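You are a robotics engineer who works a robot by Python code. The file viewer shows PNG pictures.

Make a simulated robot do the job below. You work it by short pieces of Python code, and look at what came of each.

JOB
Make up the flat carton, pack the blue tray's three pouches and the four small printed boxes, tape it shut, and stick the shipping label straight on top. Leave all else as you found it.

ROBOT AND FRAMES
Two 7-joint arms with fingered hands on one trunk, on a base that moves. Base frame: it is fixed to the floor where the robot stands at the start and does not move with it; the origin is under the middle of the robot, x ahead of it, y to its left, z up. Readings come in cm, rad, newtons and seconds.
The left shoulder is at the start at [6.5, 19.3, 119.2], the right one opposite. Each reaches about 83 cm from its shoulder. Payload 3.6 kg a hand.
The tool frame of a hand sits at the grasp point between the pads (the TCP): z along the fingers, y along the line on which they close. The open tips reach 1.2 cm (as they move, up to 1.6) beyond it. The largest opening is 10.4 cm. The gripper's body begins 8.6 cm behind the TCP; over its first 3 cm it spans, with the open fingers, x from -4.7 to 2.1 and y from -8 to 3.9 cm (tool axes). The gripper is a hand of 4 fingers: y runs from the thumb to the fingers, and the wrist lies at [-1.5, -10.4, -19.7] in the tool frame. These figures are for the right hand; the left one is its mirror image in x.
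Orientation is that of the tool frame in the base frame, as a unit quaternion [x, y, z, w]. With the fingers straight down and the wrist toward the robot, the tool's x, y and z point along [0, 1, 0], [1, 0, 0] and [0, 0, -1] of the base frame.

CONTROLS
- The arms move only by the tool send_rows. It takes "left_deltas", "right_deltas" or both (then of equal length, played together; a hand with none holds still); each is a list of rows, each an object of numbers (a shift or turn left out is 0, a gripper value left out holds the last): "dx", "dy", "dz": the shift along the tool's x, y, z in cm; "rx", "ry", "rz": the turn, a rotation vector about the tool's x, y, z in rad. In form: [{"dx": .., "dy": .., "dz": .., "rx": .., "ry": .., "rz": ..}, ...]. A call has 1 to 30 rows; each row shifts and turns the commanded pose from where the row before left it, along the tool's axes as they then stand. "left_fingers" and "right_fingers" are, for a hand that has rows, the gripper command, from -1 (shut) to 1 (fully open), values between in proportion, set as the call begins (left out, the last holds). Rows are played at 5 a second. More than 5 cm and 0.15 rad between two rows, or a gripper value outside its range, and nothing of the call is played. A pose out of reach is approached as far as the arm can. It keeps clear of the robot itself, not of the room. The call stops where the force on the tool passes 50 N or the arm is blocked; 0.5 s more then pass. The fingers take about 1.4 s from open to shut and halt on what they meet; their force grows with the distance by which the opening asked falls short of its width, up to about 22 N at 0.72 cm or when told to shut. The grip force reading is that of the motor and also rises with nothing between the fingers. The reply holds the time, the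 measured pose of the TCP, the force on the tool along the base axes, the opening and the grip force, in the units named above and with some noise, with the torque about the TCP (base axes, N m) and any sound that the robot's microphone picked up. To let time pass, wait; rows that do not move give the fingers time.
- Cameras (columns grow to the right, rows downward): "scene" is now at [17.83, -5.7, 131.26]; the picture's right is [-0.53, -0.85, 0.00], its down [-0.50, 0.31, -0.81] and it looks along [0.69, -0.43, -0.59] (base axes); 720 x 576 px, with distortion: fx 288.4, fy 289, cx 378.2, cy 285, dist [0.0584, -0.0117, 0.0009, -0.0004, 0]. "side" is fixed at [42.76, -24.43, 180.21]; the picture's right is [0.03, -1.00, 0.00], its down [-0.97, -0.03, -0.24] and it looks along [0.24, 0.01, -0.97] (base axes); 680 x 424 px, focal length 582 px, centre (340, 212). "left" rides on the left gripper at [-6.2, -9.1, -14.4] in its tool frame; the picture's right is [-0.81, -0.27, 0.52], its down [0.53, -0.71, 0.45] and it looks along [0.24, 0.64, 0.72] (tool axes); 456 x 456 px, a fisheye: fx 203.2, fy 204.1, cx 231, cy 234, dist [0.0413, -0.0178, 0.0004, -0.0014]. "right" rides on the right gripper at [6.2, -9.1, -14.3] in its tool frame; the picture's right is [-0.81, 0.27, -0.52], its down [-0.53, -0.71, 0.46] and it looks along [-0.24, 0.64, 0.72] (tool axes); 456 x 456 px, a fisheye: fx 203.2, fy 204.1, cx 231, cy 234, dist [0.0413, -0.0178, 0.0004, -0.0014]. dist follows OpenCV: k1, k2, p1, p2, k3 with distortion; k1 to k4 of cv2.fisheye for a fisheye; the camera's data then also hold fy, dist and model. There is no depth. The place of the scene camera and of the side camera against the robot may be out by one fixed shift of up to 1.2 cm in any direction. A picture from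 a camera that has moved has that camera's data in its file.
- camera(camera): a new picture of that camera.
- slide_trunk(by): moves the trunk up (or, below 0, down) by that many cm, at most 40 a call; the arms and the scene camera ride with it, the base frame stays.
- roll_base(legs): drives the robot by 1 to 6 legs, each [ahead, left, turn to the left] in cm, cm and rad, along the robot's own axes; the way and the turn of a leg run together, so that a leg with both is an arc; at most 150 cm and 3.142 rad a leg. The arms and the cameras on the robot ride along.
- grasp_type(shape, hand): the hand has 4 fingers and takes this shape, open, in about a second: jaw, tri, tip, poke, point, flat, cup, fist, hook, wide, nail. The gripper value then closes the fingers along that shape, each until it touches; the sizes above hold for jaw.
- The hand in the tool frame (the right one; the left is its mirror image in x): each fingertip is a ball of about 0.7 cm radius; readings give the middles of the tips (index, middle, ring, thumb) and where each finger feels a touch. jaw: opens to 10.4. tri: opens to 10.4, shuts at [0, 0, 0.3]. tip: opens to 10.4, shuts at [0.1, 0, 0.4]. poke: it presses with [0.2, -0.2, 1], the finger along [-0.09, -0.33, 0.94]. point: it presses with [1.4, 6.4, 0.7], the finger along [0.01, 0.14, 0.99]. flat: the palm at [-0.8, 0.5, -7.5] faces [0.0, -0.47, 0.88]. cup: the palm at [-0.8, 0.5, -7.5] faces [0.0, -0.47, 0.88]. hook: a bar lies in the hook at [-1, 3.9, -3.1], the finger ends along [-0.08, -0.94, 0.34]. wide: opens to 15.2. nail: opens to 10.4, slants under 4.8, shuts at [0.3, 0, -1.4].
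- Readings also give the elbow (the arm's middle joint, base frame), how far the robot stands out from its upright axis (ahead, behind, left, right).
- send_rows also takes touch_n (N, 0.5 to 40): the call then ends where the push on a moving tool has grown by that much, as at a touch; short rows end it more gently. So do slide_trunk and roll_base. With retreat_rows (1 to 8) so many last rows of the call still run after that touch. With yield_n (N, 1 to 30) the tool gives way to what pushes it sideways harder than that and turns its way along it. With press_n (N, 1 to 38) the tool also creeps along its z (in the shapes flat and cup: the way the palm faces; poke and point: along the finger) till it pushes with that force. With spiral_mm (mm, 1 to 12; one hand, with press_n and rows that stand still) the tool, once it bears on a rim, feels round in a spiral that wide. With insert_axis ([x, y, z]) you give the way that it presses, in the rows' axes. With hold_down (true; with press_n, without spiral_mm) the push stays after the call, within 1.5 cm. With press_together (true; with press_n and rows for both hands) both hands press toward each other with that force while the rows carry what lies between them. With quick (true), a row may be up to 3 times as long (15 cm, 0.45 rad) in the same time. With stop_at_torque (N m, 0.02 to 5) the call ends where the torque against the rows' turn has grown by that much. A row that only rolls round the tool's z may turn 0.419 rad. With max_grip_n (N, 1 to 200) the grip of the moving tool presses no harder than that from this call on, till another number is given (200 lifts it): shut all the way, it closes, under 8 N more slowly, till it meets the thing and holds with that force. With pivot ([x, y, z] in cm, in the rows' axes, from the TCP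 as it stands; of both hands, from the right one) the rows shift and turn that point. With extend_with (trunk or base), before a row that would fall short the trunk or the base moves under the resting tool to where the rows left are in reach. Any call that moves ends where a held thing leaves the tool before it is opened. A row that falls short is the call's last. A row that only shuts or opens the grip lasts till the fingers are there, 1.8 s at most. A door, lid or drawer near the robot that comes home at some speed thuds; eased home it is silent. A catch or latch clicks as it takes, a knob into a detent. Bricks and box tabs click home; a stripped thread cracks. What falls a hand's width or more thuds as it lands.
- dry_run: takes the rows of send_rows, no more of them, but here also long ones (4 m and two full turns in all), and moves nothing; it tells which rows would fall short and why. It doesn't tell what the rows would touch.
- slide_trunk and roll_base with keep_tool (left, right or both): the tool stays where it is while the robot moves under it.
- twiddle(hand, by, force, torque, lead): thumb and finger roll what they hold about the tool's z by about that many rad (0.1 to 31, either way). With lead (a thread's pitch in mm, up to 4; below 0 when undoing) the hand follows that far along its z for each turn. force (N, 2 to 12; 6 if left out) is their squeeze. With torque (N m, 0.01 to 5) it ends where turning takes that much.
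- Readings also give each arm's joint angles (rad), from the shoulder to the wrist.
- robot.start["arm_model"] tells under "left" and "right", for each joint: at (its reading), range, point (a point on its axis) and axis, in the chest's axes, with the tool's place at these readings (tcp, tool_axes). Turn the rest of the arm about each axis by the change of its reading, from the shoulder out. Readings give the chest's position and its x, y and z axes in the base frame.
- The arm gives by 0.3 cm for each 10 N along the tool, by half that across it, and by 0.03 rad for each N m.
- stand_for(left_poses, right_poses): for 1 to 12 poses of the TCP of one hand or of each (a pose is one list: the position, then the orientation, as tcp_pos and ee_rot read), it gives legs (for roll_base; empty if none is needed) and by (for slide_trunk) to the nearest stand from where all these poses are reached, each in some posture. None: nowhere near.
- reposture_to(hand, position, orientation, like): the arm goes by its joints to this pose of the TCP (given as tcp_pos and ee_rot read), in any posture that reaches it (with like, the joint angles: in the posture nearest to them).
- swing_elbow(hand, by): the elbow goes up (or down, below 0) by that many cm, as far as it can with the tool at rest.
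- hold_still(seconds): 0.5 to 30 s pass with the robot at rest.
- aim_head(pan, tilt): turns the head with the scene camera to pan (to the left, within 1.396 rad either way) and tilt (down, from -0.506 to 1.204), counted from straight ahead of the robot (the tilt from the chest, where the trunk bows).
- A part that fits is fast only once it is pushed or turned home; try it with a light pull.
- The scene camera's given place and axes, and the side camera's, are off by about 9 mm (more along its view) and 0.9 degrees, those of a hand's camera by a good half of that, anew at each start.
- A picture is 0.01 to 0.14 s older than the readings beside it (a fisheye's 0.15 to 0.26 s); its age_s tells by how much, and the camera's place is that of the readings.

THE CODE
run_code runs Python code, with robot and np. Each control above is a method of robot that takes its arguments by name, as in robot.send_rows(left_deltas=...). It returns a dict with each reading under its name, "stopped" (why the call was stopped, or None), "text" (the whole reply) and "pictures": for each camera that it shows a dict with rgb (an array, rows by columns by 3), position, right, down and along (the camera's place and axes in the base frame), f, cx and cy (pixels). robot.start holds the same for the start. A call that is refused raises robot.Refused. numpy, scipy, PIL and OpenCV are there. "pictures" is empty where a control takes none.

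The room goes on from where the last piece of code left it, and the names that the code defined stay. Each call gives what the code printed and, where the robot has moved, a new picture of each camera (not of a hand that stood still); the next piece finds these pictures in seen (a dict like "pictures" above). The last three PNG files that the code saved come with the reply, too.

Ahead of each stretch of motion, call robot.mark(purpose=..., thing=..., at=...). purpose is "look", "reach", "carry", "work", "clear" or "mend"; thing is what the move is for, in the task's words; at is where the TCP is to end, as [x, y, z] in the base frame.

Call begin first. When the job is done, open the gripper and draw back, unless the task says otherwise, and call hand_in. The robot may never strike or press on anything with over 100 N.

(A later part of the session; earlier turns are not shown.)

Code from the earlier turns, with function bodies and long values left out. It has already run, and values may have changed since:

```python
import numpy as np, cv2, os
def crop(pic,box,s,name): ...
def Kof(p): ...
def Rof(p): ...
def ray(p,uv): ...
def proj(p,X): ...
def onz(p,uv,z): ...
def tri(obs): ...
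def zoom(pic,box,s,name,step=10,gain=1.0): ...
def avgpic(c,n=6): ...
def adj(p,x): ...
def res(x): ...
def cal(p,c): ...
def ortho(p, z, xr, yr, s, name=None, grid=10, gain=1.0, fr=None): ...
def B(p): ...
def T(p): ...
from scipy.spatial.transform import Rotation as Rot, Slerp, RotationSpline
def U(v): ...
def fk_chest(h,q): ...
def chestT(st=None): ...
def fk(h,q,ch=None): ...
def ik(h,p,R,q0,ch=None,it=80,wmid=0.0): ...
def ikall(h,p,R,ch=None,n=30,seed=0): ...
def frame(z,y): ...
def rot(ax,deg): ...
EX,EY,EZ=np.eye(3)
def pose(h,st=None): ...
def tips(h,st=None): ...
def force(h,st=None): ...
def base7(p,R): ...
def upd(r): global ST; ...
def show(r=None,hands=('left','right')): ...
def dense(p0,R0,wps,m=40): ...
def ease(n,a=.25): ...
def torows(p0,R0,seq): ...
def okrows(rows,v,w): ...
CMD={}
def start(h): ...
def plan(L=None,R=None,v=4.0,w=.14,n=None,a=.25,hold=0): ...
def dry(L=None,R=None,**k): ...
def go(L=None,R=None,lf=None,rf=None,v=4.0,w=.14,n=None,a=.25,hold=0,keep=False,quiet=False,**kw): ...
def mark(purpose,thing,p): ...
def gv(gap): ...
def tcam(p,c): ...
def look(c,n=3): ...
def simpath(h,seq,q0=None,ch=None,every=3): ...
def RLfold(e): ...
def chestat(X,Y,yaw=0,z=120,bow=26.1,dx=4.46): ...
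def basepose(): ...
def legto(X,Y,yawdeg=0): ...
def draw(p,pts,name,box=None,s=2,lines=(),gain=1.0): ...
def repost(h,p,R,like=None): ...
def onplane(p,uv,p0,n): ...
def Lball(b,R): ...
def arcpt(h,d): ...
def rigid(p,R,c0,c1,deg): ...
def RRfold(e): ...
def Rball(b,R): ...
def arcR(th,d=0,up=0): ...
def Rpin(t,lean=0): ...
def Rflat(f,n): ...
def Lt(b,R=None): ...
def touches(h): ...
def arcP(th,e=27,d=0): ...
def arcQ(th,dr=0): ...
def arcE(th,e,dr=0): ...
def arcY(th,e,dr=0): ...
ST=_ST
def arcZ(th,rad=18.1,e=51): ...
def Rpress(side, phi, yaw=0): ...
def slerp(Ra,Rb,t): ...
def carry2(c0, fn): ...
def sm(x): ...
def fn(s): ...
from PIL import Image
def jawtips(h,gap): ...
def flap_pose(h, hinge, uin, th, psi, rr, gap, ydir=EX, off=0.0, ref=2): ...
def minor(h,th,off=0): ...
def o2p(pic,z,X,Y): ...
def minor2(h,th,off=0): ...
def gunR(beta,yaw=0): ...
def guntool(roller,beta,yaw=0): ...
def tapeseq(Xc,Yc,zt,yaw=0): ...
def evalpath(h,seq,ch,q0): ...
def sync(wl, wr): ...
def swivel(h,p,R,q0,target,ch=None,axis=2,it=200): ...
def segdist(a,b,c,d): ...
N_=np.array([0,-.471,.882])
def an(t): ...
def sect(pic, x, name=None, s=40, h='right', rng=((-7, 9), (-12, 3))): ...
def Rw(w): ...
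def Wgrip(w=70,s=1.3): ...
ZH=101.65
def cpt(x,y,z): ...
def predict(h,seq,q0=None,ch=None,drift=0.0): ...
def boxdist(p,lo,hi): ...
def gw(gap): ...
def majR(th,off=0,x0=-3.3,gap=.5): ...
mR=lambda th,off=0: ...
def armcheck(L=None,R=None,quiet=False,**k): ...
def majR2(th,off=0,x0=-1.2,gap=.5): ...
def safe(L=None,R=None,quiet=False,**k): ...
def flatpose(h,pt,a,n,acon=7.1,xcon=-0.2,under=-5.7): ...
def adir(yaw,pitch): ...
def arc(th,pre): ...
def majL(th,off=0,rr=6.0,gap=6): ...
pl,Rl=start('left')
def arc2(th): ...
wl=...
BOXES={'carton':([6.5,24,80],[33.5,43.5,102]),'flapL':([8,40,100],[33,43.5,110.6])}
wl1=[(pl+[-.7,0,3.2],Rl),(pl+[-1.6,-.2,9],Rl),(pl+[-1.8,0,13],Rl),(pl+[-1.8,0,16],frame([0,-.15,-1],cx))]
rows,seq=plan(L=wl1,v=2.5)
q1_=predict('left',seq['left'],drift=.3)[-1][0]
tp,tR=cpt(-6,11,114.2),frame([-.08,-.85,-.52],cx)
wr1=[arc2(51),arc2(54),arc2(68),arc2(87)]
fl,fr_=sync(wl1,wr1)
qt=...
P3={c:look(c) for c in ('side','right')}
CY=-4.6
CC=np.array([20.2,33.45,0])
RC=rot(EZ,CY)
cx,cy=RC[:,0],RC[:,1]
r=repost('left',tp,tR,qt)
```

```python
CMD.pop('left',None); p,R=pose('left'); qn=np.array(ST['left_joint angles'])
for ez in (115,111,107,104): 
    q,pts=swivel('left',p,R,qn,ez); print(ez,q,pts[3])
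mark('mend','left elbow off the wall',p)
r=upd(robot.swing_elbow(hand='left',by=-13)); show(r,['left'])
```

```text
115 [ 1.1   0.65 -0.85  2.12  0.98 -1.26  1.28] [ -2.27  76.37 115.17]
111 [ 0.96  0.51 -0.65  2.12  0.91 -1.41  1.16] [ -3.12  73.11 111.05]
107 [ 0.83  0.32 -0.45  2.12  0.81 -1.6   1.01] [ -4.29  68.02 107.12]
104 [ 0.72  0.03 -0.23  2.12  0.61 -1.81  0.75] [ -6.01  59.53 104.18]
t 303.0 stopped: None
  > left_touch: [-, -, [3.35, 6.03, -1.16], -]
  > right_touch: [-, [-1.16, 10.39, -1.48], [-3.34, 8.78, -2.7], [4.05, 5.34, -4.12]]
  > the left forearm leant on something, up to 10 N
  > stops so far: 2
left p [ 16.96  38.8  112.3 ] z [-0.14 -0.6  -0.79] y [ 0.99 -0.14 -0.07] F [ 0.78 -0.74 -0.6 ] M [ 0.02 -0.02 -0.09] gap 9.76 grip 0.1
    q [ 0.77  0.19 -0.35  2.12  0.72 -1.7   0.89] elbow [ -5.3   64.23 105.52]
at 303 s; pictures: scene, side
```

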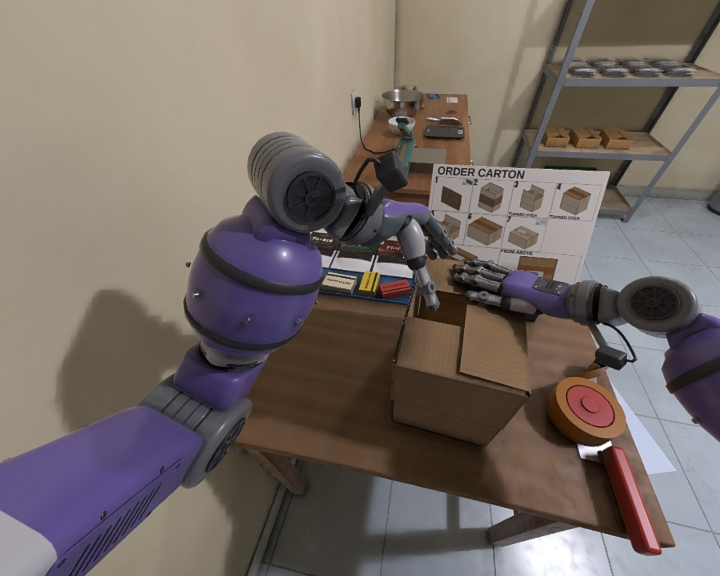

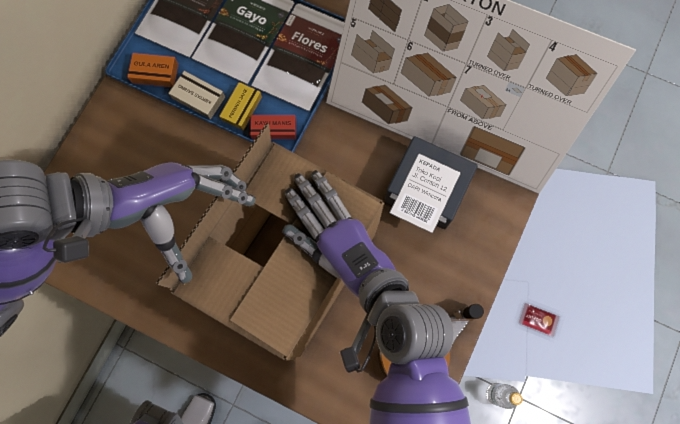

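```python
import inspect
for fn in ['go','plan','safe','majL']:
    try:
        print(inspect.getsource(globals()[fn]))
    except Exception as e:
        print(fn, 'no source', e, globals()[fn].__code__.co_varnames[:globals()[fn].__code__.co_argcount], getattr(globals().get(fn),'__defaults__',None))
print(BOXES)
PS=look('side'); PC=look('scene'); PL=look('left'); PR=look('right')
Image.fromarray(PS['rgb']).save('a.png'); zoom(PC,(150,150,600,576),2,'b.png',step=0); 
Image.fromarray(np.hstack([PL['rgb'],PR['rgb']])).save('c.png')
```

```text
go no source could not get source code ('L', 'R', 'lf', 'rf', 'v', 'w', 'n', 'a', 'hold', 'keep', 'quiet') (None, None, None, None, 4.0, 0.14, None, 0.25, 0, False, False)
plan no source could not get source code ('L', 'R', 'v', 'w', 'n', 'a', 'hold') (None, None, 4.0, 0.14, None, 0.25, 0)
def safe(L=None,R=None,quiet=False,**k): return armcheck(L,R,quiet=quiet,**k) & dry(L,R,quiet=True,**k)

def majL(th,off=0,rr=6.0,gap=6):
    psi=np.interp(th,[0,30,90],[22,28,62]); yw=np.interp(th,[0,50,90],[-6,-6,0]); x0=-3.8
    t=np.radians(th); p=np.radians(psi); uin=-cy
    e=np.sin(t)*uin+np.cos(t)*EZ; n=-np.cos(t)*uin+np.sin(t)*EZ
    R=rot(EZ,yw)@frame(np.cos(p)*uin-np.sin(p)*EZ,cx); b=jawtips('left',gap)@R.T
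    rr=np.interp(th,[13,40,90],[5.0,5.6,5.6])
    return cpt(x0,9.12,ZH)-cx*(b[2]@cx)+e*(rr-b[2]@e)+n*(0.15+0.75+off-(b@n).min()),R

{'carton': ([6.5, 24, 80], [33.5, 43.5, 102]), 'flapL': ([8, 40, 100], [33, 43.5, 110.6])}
at 311 s; pictures: a.png, b.png, c.png
```

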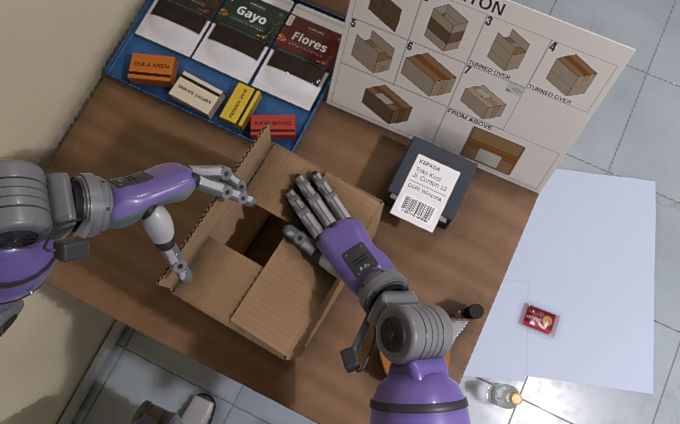

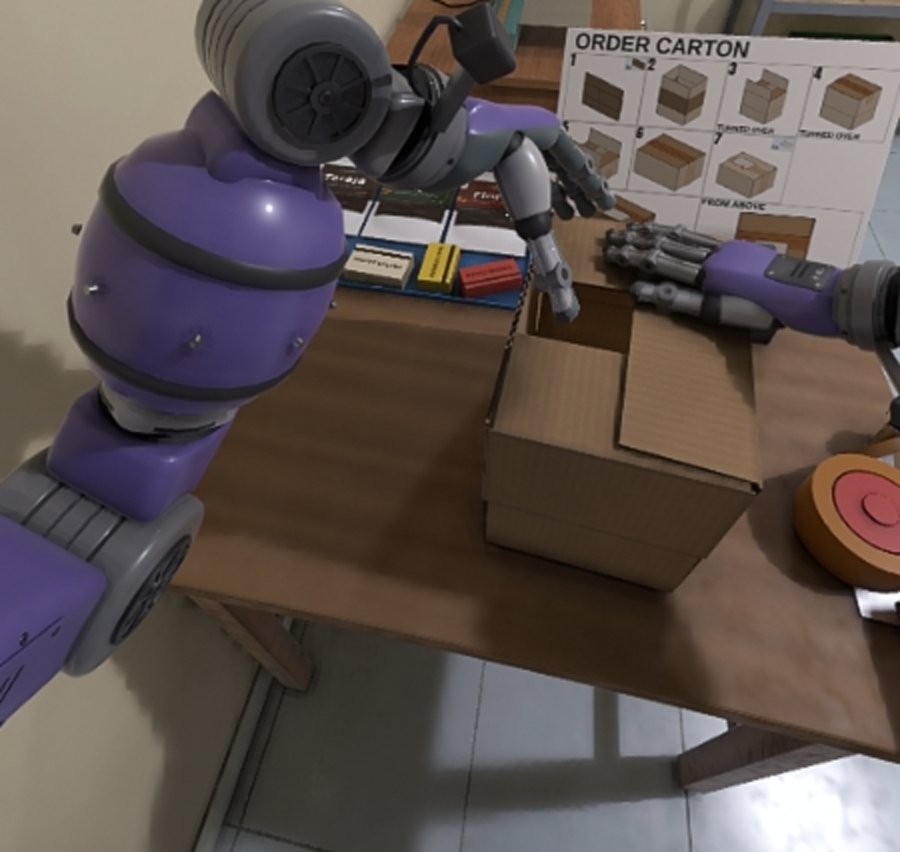

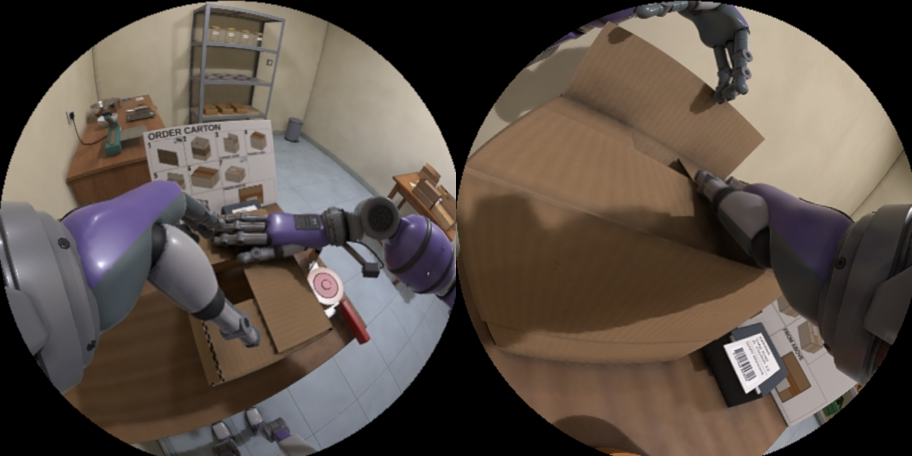

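```python
np.set_printoptions(precision=2,suppress=True,linewidth=150)
p0,R0=pose('left'); print(p0,R0); print(tips('left')); print(tips('right'))
pa,Ra=majL(12,1.0); print(pa,Ra, jawtips('left',6)@Ra.T+pa)
for th in [13,30,45,62,75,90]:
    p,R=majL(th); print(th,p,(jawtips('left',6)@R.T+p).round(1).tolist())
from scipy.spatial.transform import Slerp
def mid(Ra,Rb,s): return Slerp([0,1],Rot.from_matrix([Ra,Rb]))(s).as_matrix()
Lw=[(p0+[0,1.0,2.6],R0),(np.array([18.5,44.3,114.0]),mid(R0,Ra,.5)),(pa+[0,.5,1.5],Ra),(pa,Ra)]
rows,seq=plan(L=Lw)
for p,R in seq['left']: print(p,(jawtips('left',8)@R.T+p)[:,1:].round(1).tolist())
print(safe(L=Lw))
print(safe(L=Lw+[majL(t) for t in (20,30,45,62)]))
```

```text
[ 16.96  38.8  112.3 ] [[ 0.07  0.99 -0.14]
 [ 0.79 -0.14 -0.6 ]
 [-0.61 -0.07 -0.79]]
[[ 22.54  37.36 112.06]
 [ 22.85  38.6  110.87]
 [ 23.    40.14 110.25]
 [ 11.03  39.57 112.51]]
[[ 27.64  35.45 102.11]
 [ 30.25  35.28 102.14]
 [ 31.59  33.32 102.28]
 [ 22.8   33.07 102.84]]
[ 13.35  44.25 109.66] [[ 0.08  0.98 -0.17]
 [ 0.41 -0.18 -0.9 ]
 [-0.91  0.   -0.41]] [[ 16.88  43.02 110.07]
 [ 17.    43.66 108.5 ]
 [ 17.29  44.67 107.15]
 [  9.57  44.73 109.56]]
13 [ 13.25  43.13 109.45] [[16.8, 41.9, 109.9], [16.9, 42.5, 108.3], [17.2, 43.6, 106.9], [9.5, 43.6, 109.4]]
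30 [ 13.04  40.65 109.36] [[16.6, 39.4, 109.7], [16.7, 40.1, 108.2], [17.0, 41.2, 106.9], [9.3, 41.1, 109.2]]
45 [ 12.85  38.72 108.56] [[16.4, 37.4, 108.8], [16.5, 38.4, 107.4], [16.9, 39.6, 106.3], [9.1, 39.2, 108.4]]
62 [ 12.72  36.95 106.98] [[16.3, 35.7, 107.2], [16.5, 36.9, 105.9], [16.8, 38.3, 105.1], [8.9, 37.4, 106.8]]
75 [ 12.69  35.94 105.61] [[16.3, 34.8, 105.7], [16.4, 36.1, 104.6], [16.7, 37.7, 104.0], [8.9, 36.2, 105.4]]
90 [ 12.71  35.14 103.84] [[16.3, 34.2, 103.8], [16.5, 35.6, 103.0], [16.7, 37.3, 102.6], [8.9, 35.3, 103.6]]
[ 16.96  39.43 114.49] [[38.1, 114.3], [39.4, 113.2], [40.9, 112.5], [40.0, 114.6]]
[ 17.5   41.76 114.72] [[40.4, 114.6], [41.6, 113.4], [43.0, 112.6], [42.4, 114.8]]
[ 18.47  44.18 114.11] [[42.8, 114.2], [43.8, 112.8], [45.1, 111.8], [44.8, 114.2]]
[ 16.38  44.6  113.13] [[43.2, 113.4], [44.0, 111.9], [45.2, 110.7], [45.3, 113.1]]
[ 13.37  44.75 111.33] [[43.4, 111.7], [44.0, 110.2], [45.0, 108.8], [45.4, 111.2]]
[ 13.35  44.25 109.66] [[42.9, 110.1], [43.5, 108.5], [44.5, 107.1], [44.9, 109.6]]
left clear {'wall': (5.1, 'elbow', 5)} end elbow [[-17.0, 65.0, 100.0], [-17.0, 74.0, 103.0]] q [ 0.34  0.49 -0.14  2.15  1.28 -1.09  0.72]
True
left clear {'wall': (4.2, 'elbow', 5), 'flapL': (9.0, 'wrist', 10)} end elbow [[-14.0, 62.0, 100.0], [-11.0, 72.0, 104.0]] q [ 0.6   0.46 -0.58  2.25  0.71 -1.26  1.08]
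True
at 314 s; pictures: scene, side
```

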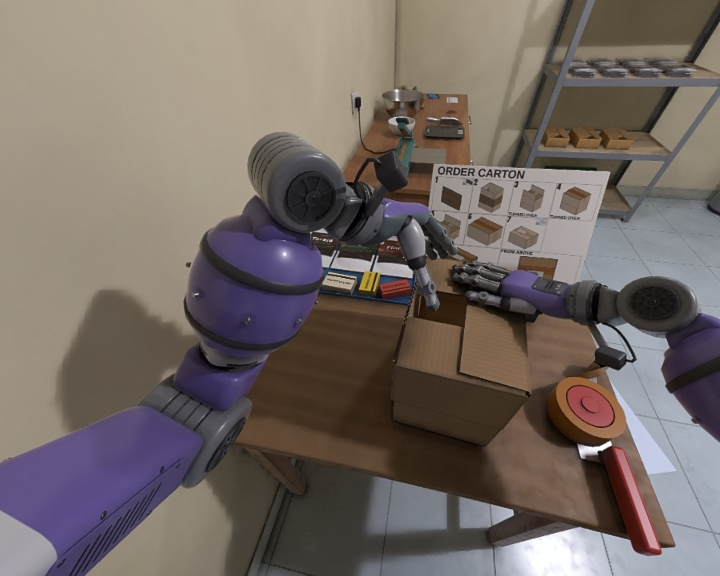

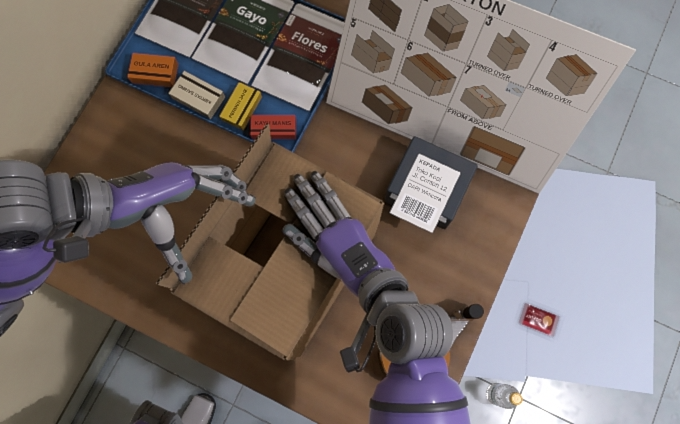

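```python
mark('reach','left long bottom flap',pa)
r=go(L=Lw,lf=gv(6),v=3.0)
print(r['stopped'],ST.keys() if False else '',T(ST['left_elbow']) if 'left_elbow' in ST else [k for k in ST], ST['left_joint angles'])
print(safe(L=[majL(t) for t in (20,30,45,62)]))
```

```text
t 317.5 stopped: None
  > right_touch: [-, [-1.06, 10.39, -1.38], [-3.18, 8.75, -2.78], [3.78, 5.53, -4.0]]
  > left joints allow a turn about the tool's z of: [3.491, -2.443]
  > stops so far: 2
left p [ 13.35  44.21 109.84] z [-0.16 -0.9  -0.41] y [ 0.98 -0.18  0.  ] F [1.22 0.45 0.9 ] M [-0.01  0.   -0.04] gap 6.07 grip 0.1
    q [ 0.33  0.23  0.04  2.15  1.18 -1.35  0.62] elbow [-17.29  66.52  99.9 ]
    err left [ 0.   -0.05  0.18] 0.4 rows 9
None  [-17.29  66.52  99.9 ] [0.326, 0.225, 0.035, 2.154, 1.18, -1.353, 0.625]
left clear {'flapL': (9.0, 'wrist', 3)} end elbow [[-14.0, 64.0, 101.0], [-12.0, 68.0, 102.0]] q [ 0.52  0.32 -0.45  2.26  0.68 -1.38  0.94]
True
at 317 s; pictures: scene, left, side
```

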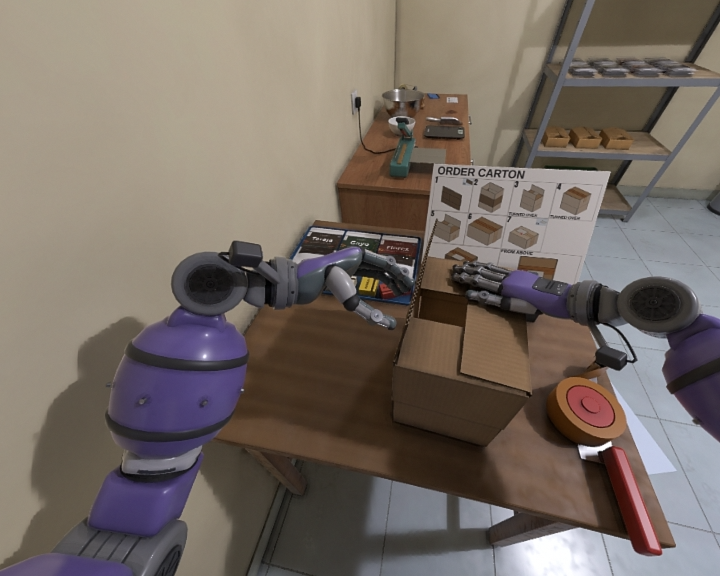

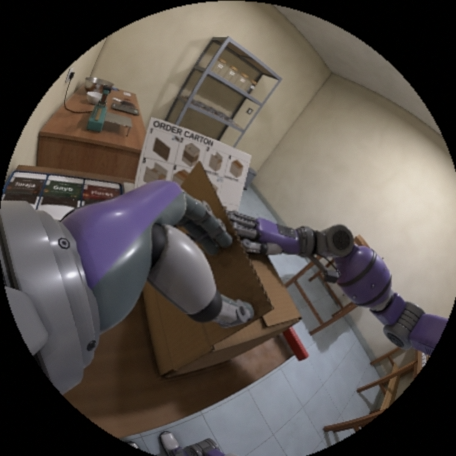

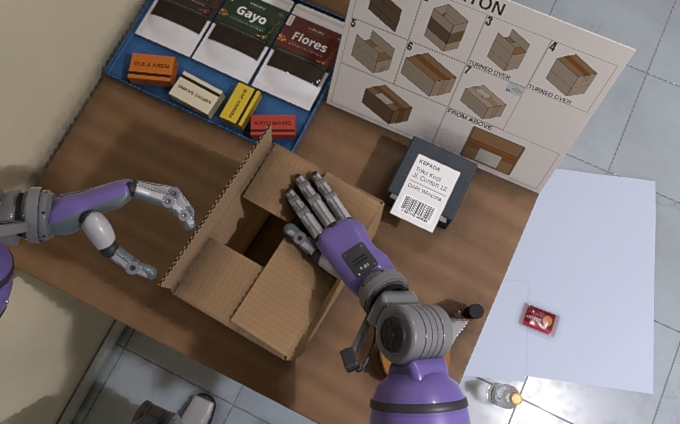

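```python
pr,Rr=start('right'); print(pr,pose('right')[0],force('right'))
Lw=[majL(t) for t in (14,25,37,50)]
mark('work','left long bottom flap',Lw[-1][0])
fl,fr=sync(Lw,[(pr-[0,0,.15],Rr),(pr-[0,0,.2],Rr),(pr-[0,0,.2],Rr),(pr-[0,0,.2],Rr)])
if safe(L=fl,R=fr,v=1.2,quiet=True):
    r=go(L=fl,R=fr,v=1.2)
```

```text
[24.57 27.85 96.05] [24.58 27.91 96.37] [-0.04  0.31  3.5 ]
t 320.2 stopped: None
  > left_touch: [[-0.99, 3.92, 1.23], -, -, -]
  > right_touch: [-, [-1.14, 10.4, -1.44], [-3.35, 7.98, -3.18], [3.21, 2.94, -5.33]]
  > left joints allow a turn about the tool's z of: [3.665, -2.094]
  > right joints allow a turn about the tool's z of: [2.793, -2.443]
  > stops so far: 2
left p [ 12.67  38.31 108.08] z [-0.15 -0.76 -0.63] y [ 0.98 -0.19  0.  ] F [-0.71  1.77  3.1 ] M [-0.06 -0.11  0.08] gap 5.98 grip 0.1
    q [ 0.43  0.24 -0.26  2.23  0.83 -1.39  0.78] elbow [-13.88  66.09 100.74]
right p [24.78 27.94 96.11] z [ 0.2   0.32 -0.93] y [0.47 0.8  0.37] F [ 0.04 -1.75  4.5 ] M [ 0.26 -0.12 -0.09] gap 9.61 grip 0.1
    q [ 0.77  0.76 -0.69  1.58  1.58 -0.79 -0.81] elbow [ -9.28   0.79 110.51]
    err left [-0.12  0.13 -0.05] 0.4 rows 11
    err right [0.21 0.09 0.26] 1.6 rows 11
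at 320 s; pictures: scene, left, side
```

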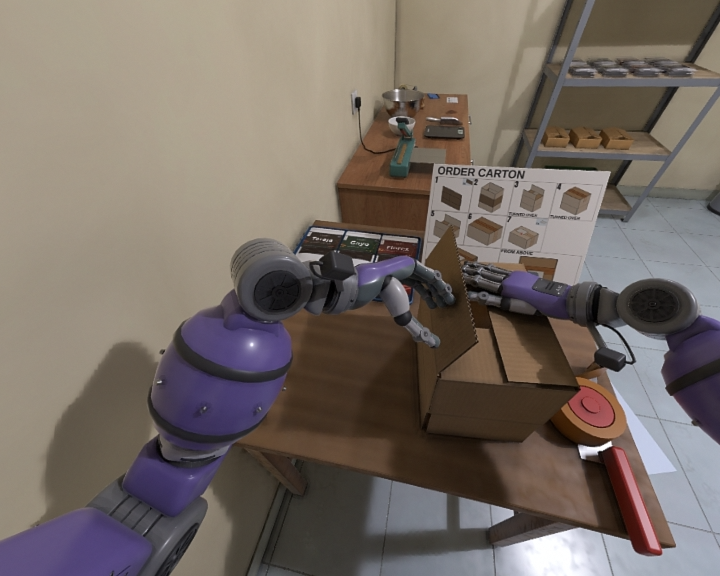

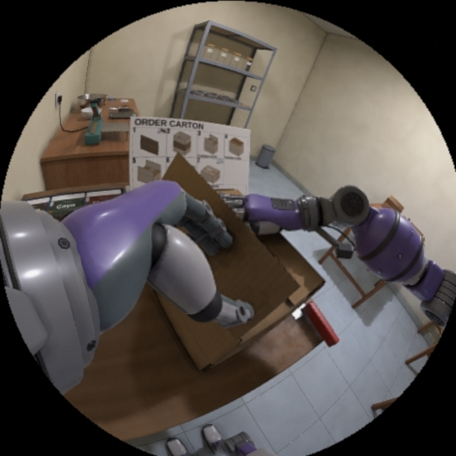

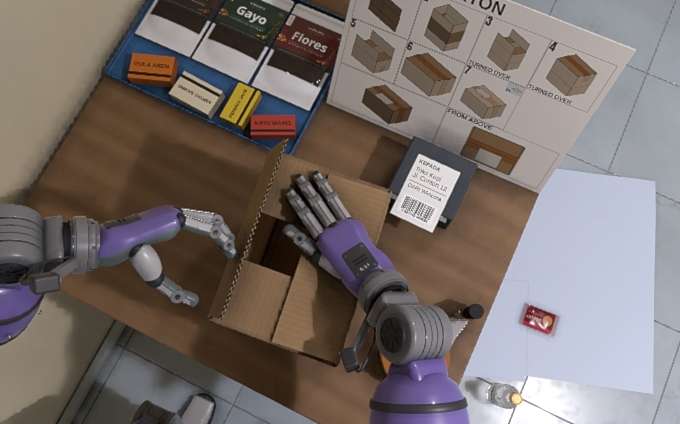

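```python
PS=look('side'); PC=look('scene'); PL=look('left'); PR=look('right')
ortho(PS,101.65,(0,45),(10,55),18,'a.png',grid=5,gain=1.3)
zoom(PC,(390,200,640,460),4,'b.png',gain=1.3)
zoom(PR,(0,0,456,456),2,'c.png',step=20,gain=1.3)
print(tips('left'),tips('right'))
```

```text
[[ 16.05  37.02 108.31]
 [ 16.3   37.97 107.03]
 [ 16.73  39.34 105.9 ]
 [  8.8   38.86 107.91]] [[ 27.83  35.42 101.93]
 [ 30.34  35.22 101.88]
 [ 31.81  33.31 102.03]
 [ 23.12  33.04 102.61]]
at 320 s; pictures: a.png, b.png, c.png
```

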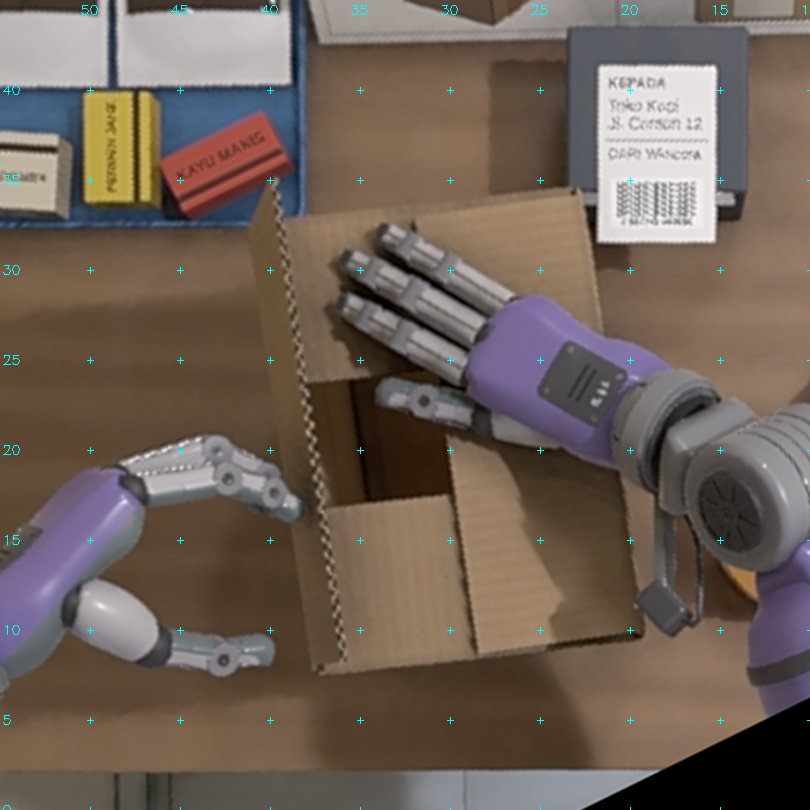

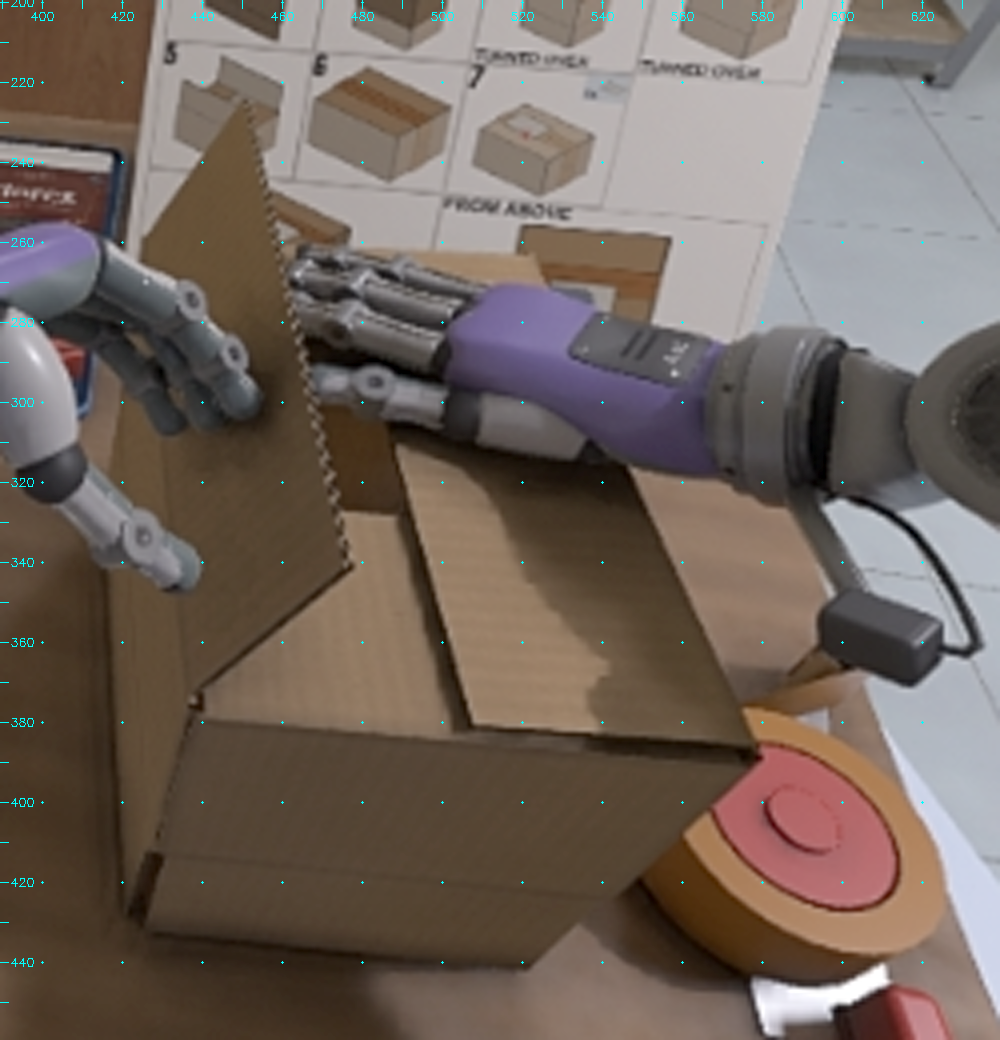

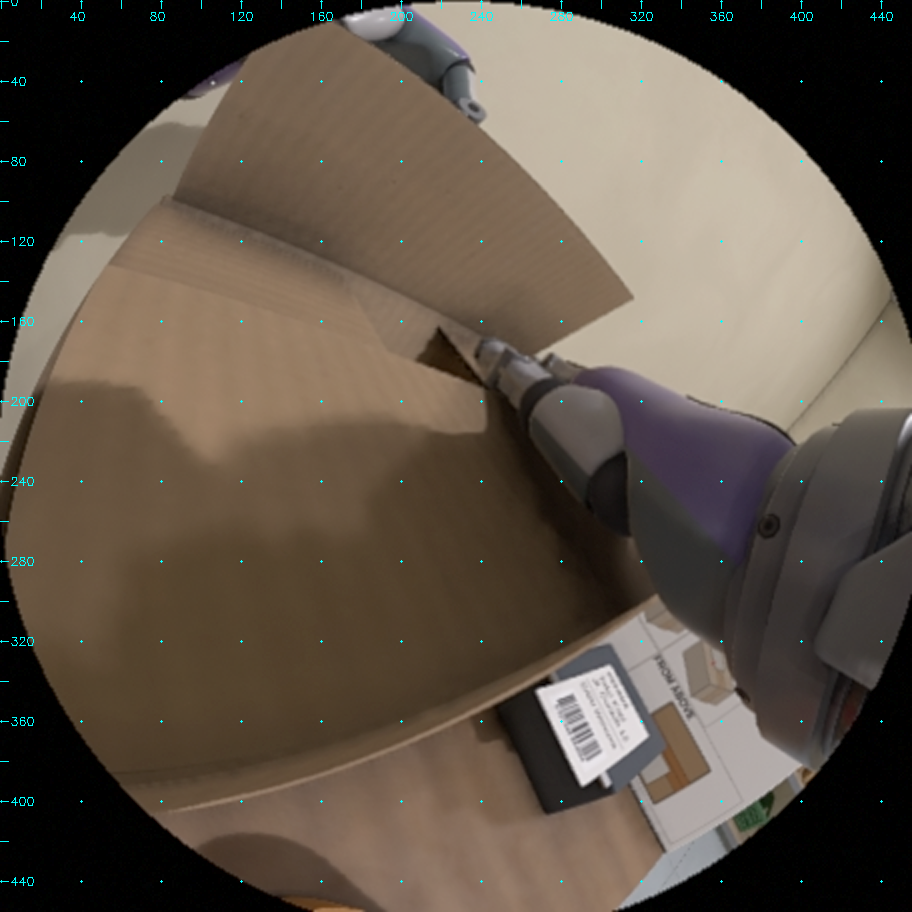

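```python
def opt(u,v,xr,yr,s,z): return np.array([xr[1]-v/s,yr[1]-u/s,z])
def sidepix(u,v,xr=(0,45),yr=(10,55),s=18,z=101.65,pic=None): return proj(pic or PS,opt(u,v,xr,yr,s,z))
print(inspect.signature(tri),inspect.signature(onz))
for nm,(u,v),(a,b) in [('near top',(346,662),(477,341)),('far top',(273,178),(451,224)),('NL',(317,672),(437.5,376)),('NR',(642,636),(579,388)),('FR',(580,188),(523,263.5))]:
    try: print(nm,tri([(PS,sidepix(u,v)),(PC,(a,b))]))
    except Exception as e: print(nm,tri(PS,sidepix(u,v),PC,(a,b)))
print(onz(PC,(426,433),80.05),onz(PC,(521,442),80.05),onz(PC,(437.5,376),101.65),onz(PC,(579,388),101.65))
```

```text
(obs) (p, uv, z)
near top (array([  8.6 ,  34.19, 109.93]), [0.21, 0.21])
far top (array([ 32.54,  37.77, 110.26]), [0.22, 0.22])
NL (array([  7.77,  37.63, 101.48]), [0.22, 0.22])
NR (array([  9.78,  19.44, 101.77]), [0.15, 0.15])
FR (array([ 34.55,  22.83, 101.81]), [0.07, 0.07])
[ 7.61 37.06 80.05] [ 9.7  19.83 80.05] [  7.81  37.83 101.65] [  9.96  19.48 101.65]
at 320 s; pictures: none, as the robot has not moved
```

```python
def setC(X,Y,yawdeg):
    global CC,CY,RC,cx,cy
    CC=np.array([X,Y,0.]); CY=yawdeg; RC=rot(EZ,yawdeg); cx=RC@EX; cy=RC@EY
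    BOXES['carton']=([X-14,Y-10.5,80],[X+14,Y+10.5,102])
print(CY,rot(EZ,10))
setC(20.8,30.2,7.6); BOXES.pop('flapL',None)
print(pose('right')[1]@N_)
mark('work','right long bottom flap',pose('right')[0]-[0,0,.5])
r=robot.send_rows(right_deltas=[{}]*5,press_n=12,hold_down=True); upd(r); show(r); print(tips('right'))
```

```text
-4.6 [[ 0.98 -0.17  0.  ]
 [ 0.17  0.98  0.  ]
 [ 0.    0.    1.  ]]
[-0.05 -0.09 -0.99]
t 321.7 stopped: None
  > left_mean force: [0.26, 2.88, 1.88]
  > left_touch: [[-1.01, 3.92, 1.21], -, -, -]
  > right_mean force: [-0.47, -0.95, 7.34]
  > right_still pressing with: 12
  > right_touch: [-, [-1.02, 10.43, -1.33], [-3.33, 9.62, -2.0], [3.25, 2.95, -5.36]]
  > right joints allow a turn about the tool's z of: [2.967, -2.443]
  > stops so far: 2
left p [ 12.75  38.27 108.04] z [-0.15 -0.76 -0.63] y [ 0.98 -0.19 -0.  ] F [-0.59  2.7   1.9 ] M [-0.1  -0.09  0.03] gap 6.02 grip 0.1
    q [ 0.43  0.24 -0.26  2.23  0.83 -1.39  0.78] elbow [-13.88  66.09 100.74]
right p [24.64 27.8  95.71] z [ 0.2   0.33 -0.92] y [0.47 0.8  0.38] F [ 0.78 -0.96 10.2 ] M [ 0.47 -0.19  0.01] gap 9.61 grip 0.0
    q [ 0.76  0.75 -0.68  1.57  1.59 -0.79 -0.84] elbow [ -9.54   0.75 110.42]
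[[ 27.68  35.24 101.59]
 [ 30.23  35.02 101.65]
 [ 31.55  33.19 101.67]
 [ 22.96  32.86 102.24]]
at 322 s; pictures: scene, right, side
```

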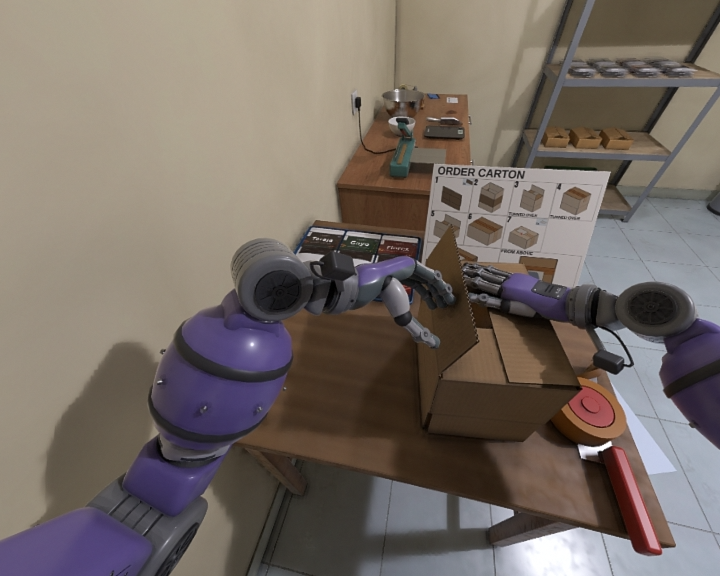

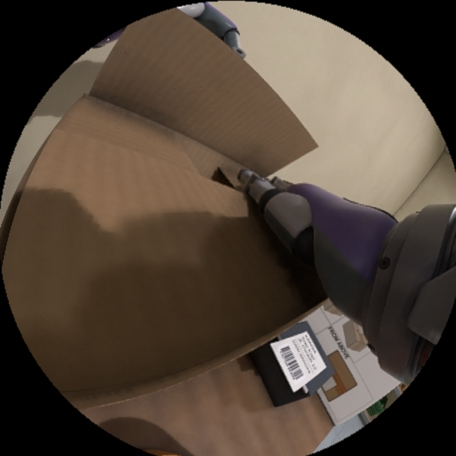

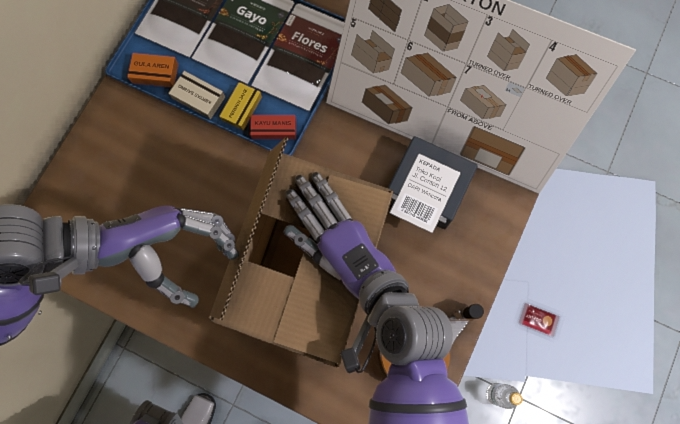

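```python
def majL2(th,psi,yw,rr,x0=-3.6,gap=6,off=0,ref=1):
    t=np.radians(th); p=np.radians(psi); uin=-cy
    e=np.sin(t)*uin+np.cos(t)*EZ; n=-np.cos(t)*uin+np.sin(t)*EZ
    R=rot(EZ,yw)@frame(np.cos(p)*uin-np.sin(p)*EZ,cx); b=jawtips('left',gap)@R.T
    return cpt(x0,9.12,ZH)-cx*(b[ref]@cx)+e*(rr-b[ref]@e)+n*(0.15+0.68+off-(b@n).min()),R
def incar(P): return (np.array(P)-CC)@RC
print(incar(tips('left')),pose('left')[0],incar(tips('right')))
print(majL2(21,39,-18,5.6)[0])
Lw=[majL2(30,44,-15,5.7),majL2(45,54,-9,5.8),majL2(58,62,-3,5.9),majL2(68,68,2,6.0)]
Lh=[majL2(80,76,12,6.6),majL2(88,82,22,7.0),majL2(90,84,30,7.1)]
for p,R in Lw+Lh: print(p,incar(jawtips('left',6)@R.T+p).round(1).tolist())
print(safe(L=Lw,v=1.2)); print(safe(L=Lw+Lh,v=1.5))
rows,seq=plan(L=Lw+Lh,v=2)
for d in (0,.1,.3):
    print([ (x[2].round().tolist()) for x in predict('left',seq['left'],drift=d)][::2])
```

```text
[[ -3.62   7.29 108.22]
 [ -3.36   8.24 106.97]
 [ -2.75   9.55 105.84]
 [-10.67  10.13 107.89]] [ 12.75  38.27 108.04] [[  7.48   4.09 101.59]
 [  9.99   3.53 101.65]
 [ 11.05   1.54 101.67]
 [  2.5    2.35 102.24]]
[ 12.43  38.23 108.43]
[ 12.54  36.93 108.23] [[-3.9, 6.2, 108.4], [-3.6, 7.3, 107.2], [-3.1, 8.6, 106.2], [-11.0, 8.6, 108.1]]
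[ 12.76  34.85 107.45] [[-3.8, 4.4, 107.5], [-3.6, 5.7, 106.5], [-3.3, 7.3, 105.8], [-11.1, 6.1, 107.3]]
[ 13.    33.19 106.4 ] [[-3.7, 3.1, 106.4], [-3.6, 4.6, 105.5], [-3.4, 6.2, 105.1], [-11.1, 4.1, 106.2]]
[ 13.22  32.08 105.45] [[-3.5, 2.3, 105.4], [-3.6, 3.9, 104.7], [-3.6, 5.6, 104.4], [-11.1, 2.6, 105.2]]
[ 13.71  30.31 104.3 ] [[-3.3, 1.2, 104.1], [-3.6, 2.8, 103.6], [-3.9, 4.5, 103.6], [-10.7, 0.2, 104.1]]
[ 14.24  29.13 103.27] [[-3.0, 0.6, 103.0], [-3.6, 2.2, 102.7], [-4.1, 3.8, 102.9], [-10.2, -1.6, 103.0]]
[ 14.67  28.63 102.99] [[-2.8, 0.6, 102.7], [-3.6, 2.0, 102.5], [-4.4, 3.5, 102.7], [-9.6, -2.7, 102.8]]
left clear {'carton': (9.8, 'forearm', 7)} end elbow [[-8.0, 57.0, 103.0], [-4.0, 61.0, 105.0]] q [ 0.83  0.12 -0.93  2.16  0.12 -1.84  1.35]
True
left clear {'carton': (7.5, 'forearm', 10)} end elbow [[-10.0, 46.0, 105.0], [-10.0, 46.0, 105.0]] q [ 0.67 -0.37 -0.8   1.64 -0.66 -1.98  1.2 ]
True
[[-14.0, 66.0, 101.0], [-11.0, 63.0, 101.0], [-9.0, 59.0, 102.0], [-7.0, 54.0, 104.0], [-11.0, 46.0, 105.0], [-10.0, 46.0, 105.0]]
[[-14.0, 66.0, 101.0], [-11.0, 64.0, 102.0], [-8.0, 60.0, 103.0], [-6.0, 55.0, 105.0], [-11.0, 46.0, 105.0], [-10.0, 46.0, 105.0]]
[[-14.0, 67.0, 101.0], [-10.0, 66.0, 102.0], [-6.0, 62.0, 104.0], [-4.0, 57.0, 106.0], [-9.0, 47.0, 105.0], [-10.0, 46.0, 105.0]]
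at 322 s; pictures: scene, side
```

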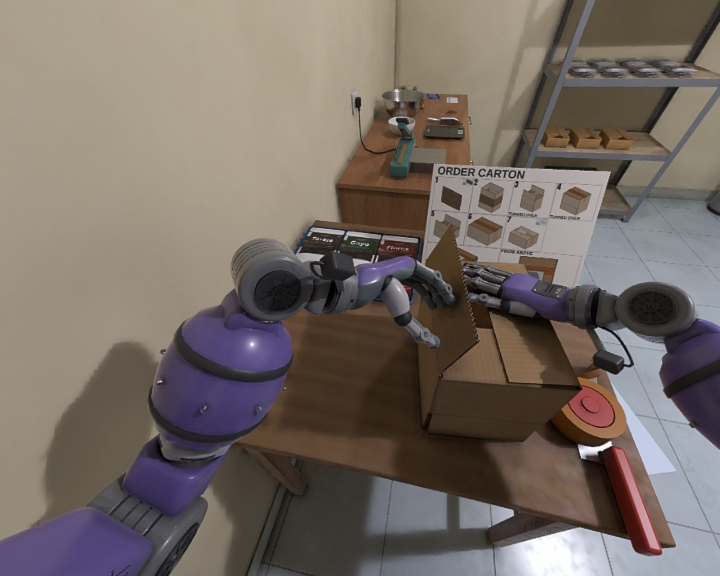

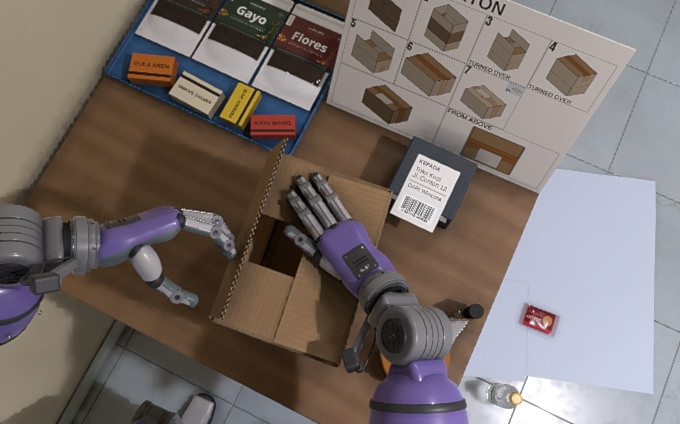

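```python
Lw=[majL2(30,45,-15,5.6),majL2(45,55,-9,5.6),majL2(60,63,-2,5.8)]
mark('work','left long bottom flap',Lw[-1][0])
r=go(L=Lw,v=1.0)
PS=look('side'); ortho(PS,101.65,(0,45),(10,55),18,'a.png',grid=5,gain=1.3)
```

```text
t 323.8 stopped: None
  > left_touch: [[-1.04, 4.05, 1.19], -, -, -]
  > right_still pressing with: 12
  > right_touch: [-, -, [-3.32, 9.65, -1.92], [3.09, 2.85, -5.47]]
  > left joints allow a turn about the tool's z of: [4.538, -0.349]
  > stops so far: 2
left p [ 13.04  33.12 106.37] z [ 0.05 -0.45 -0.89] y [0.99 0.1  0.01] F [-1.72  3.72  3.5 ] M [-0.01 -0.13  0.13] gap 6.07 grip 0.0
    q [ 0.76  0.18 -0.84  2.23  0.19 -1.75  1.29] elbow [ -5.82  63.26 104.45]
    err left [0.01 0.07 0.22] 0.6 rows 8
at 324 s; pictures: scene, left, side, a.png
```

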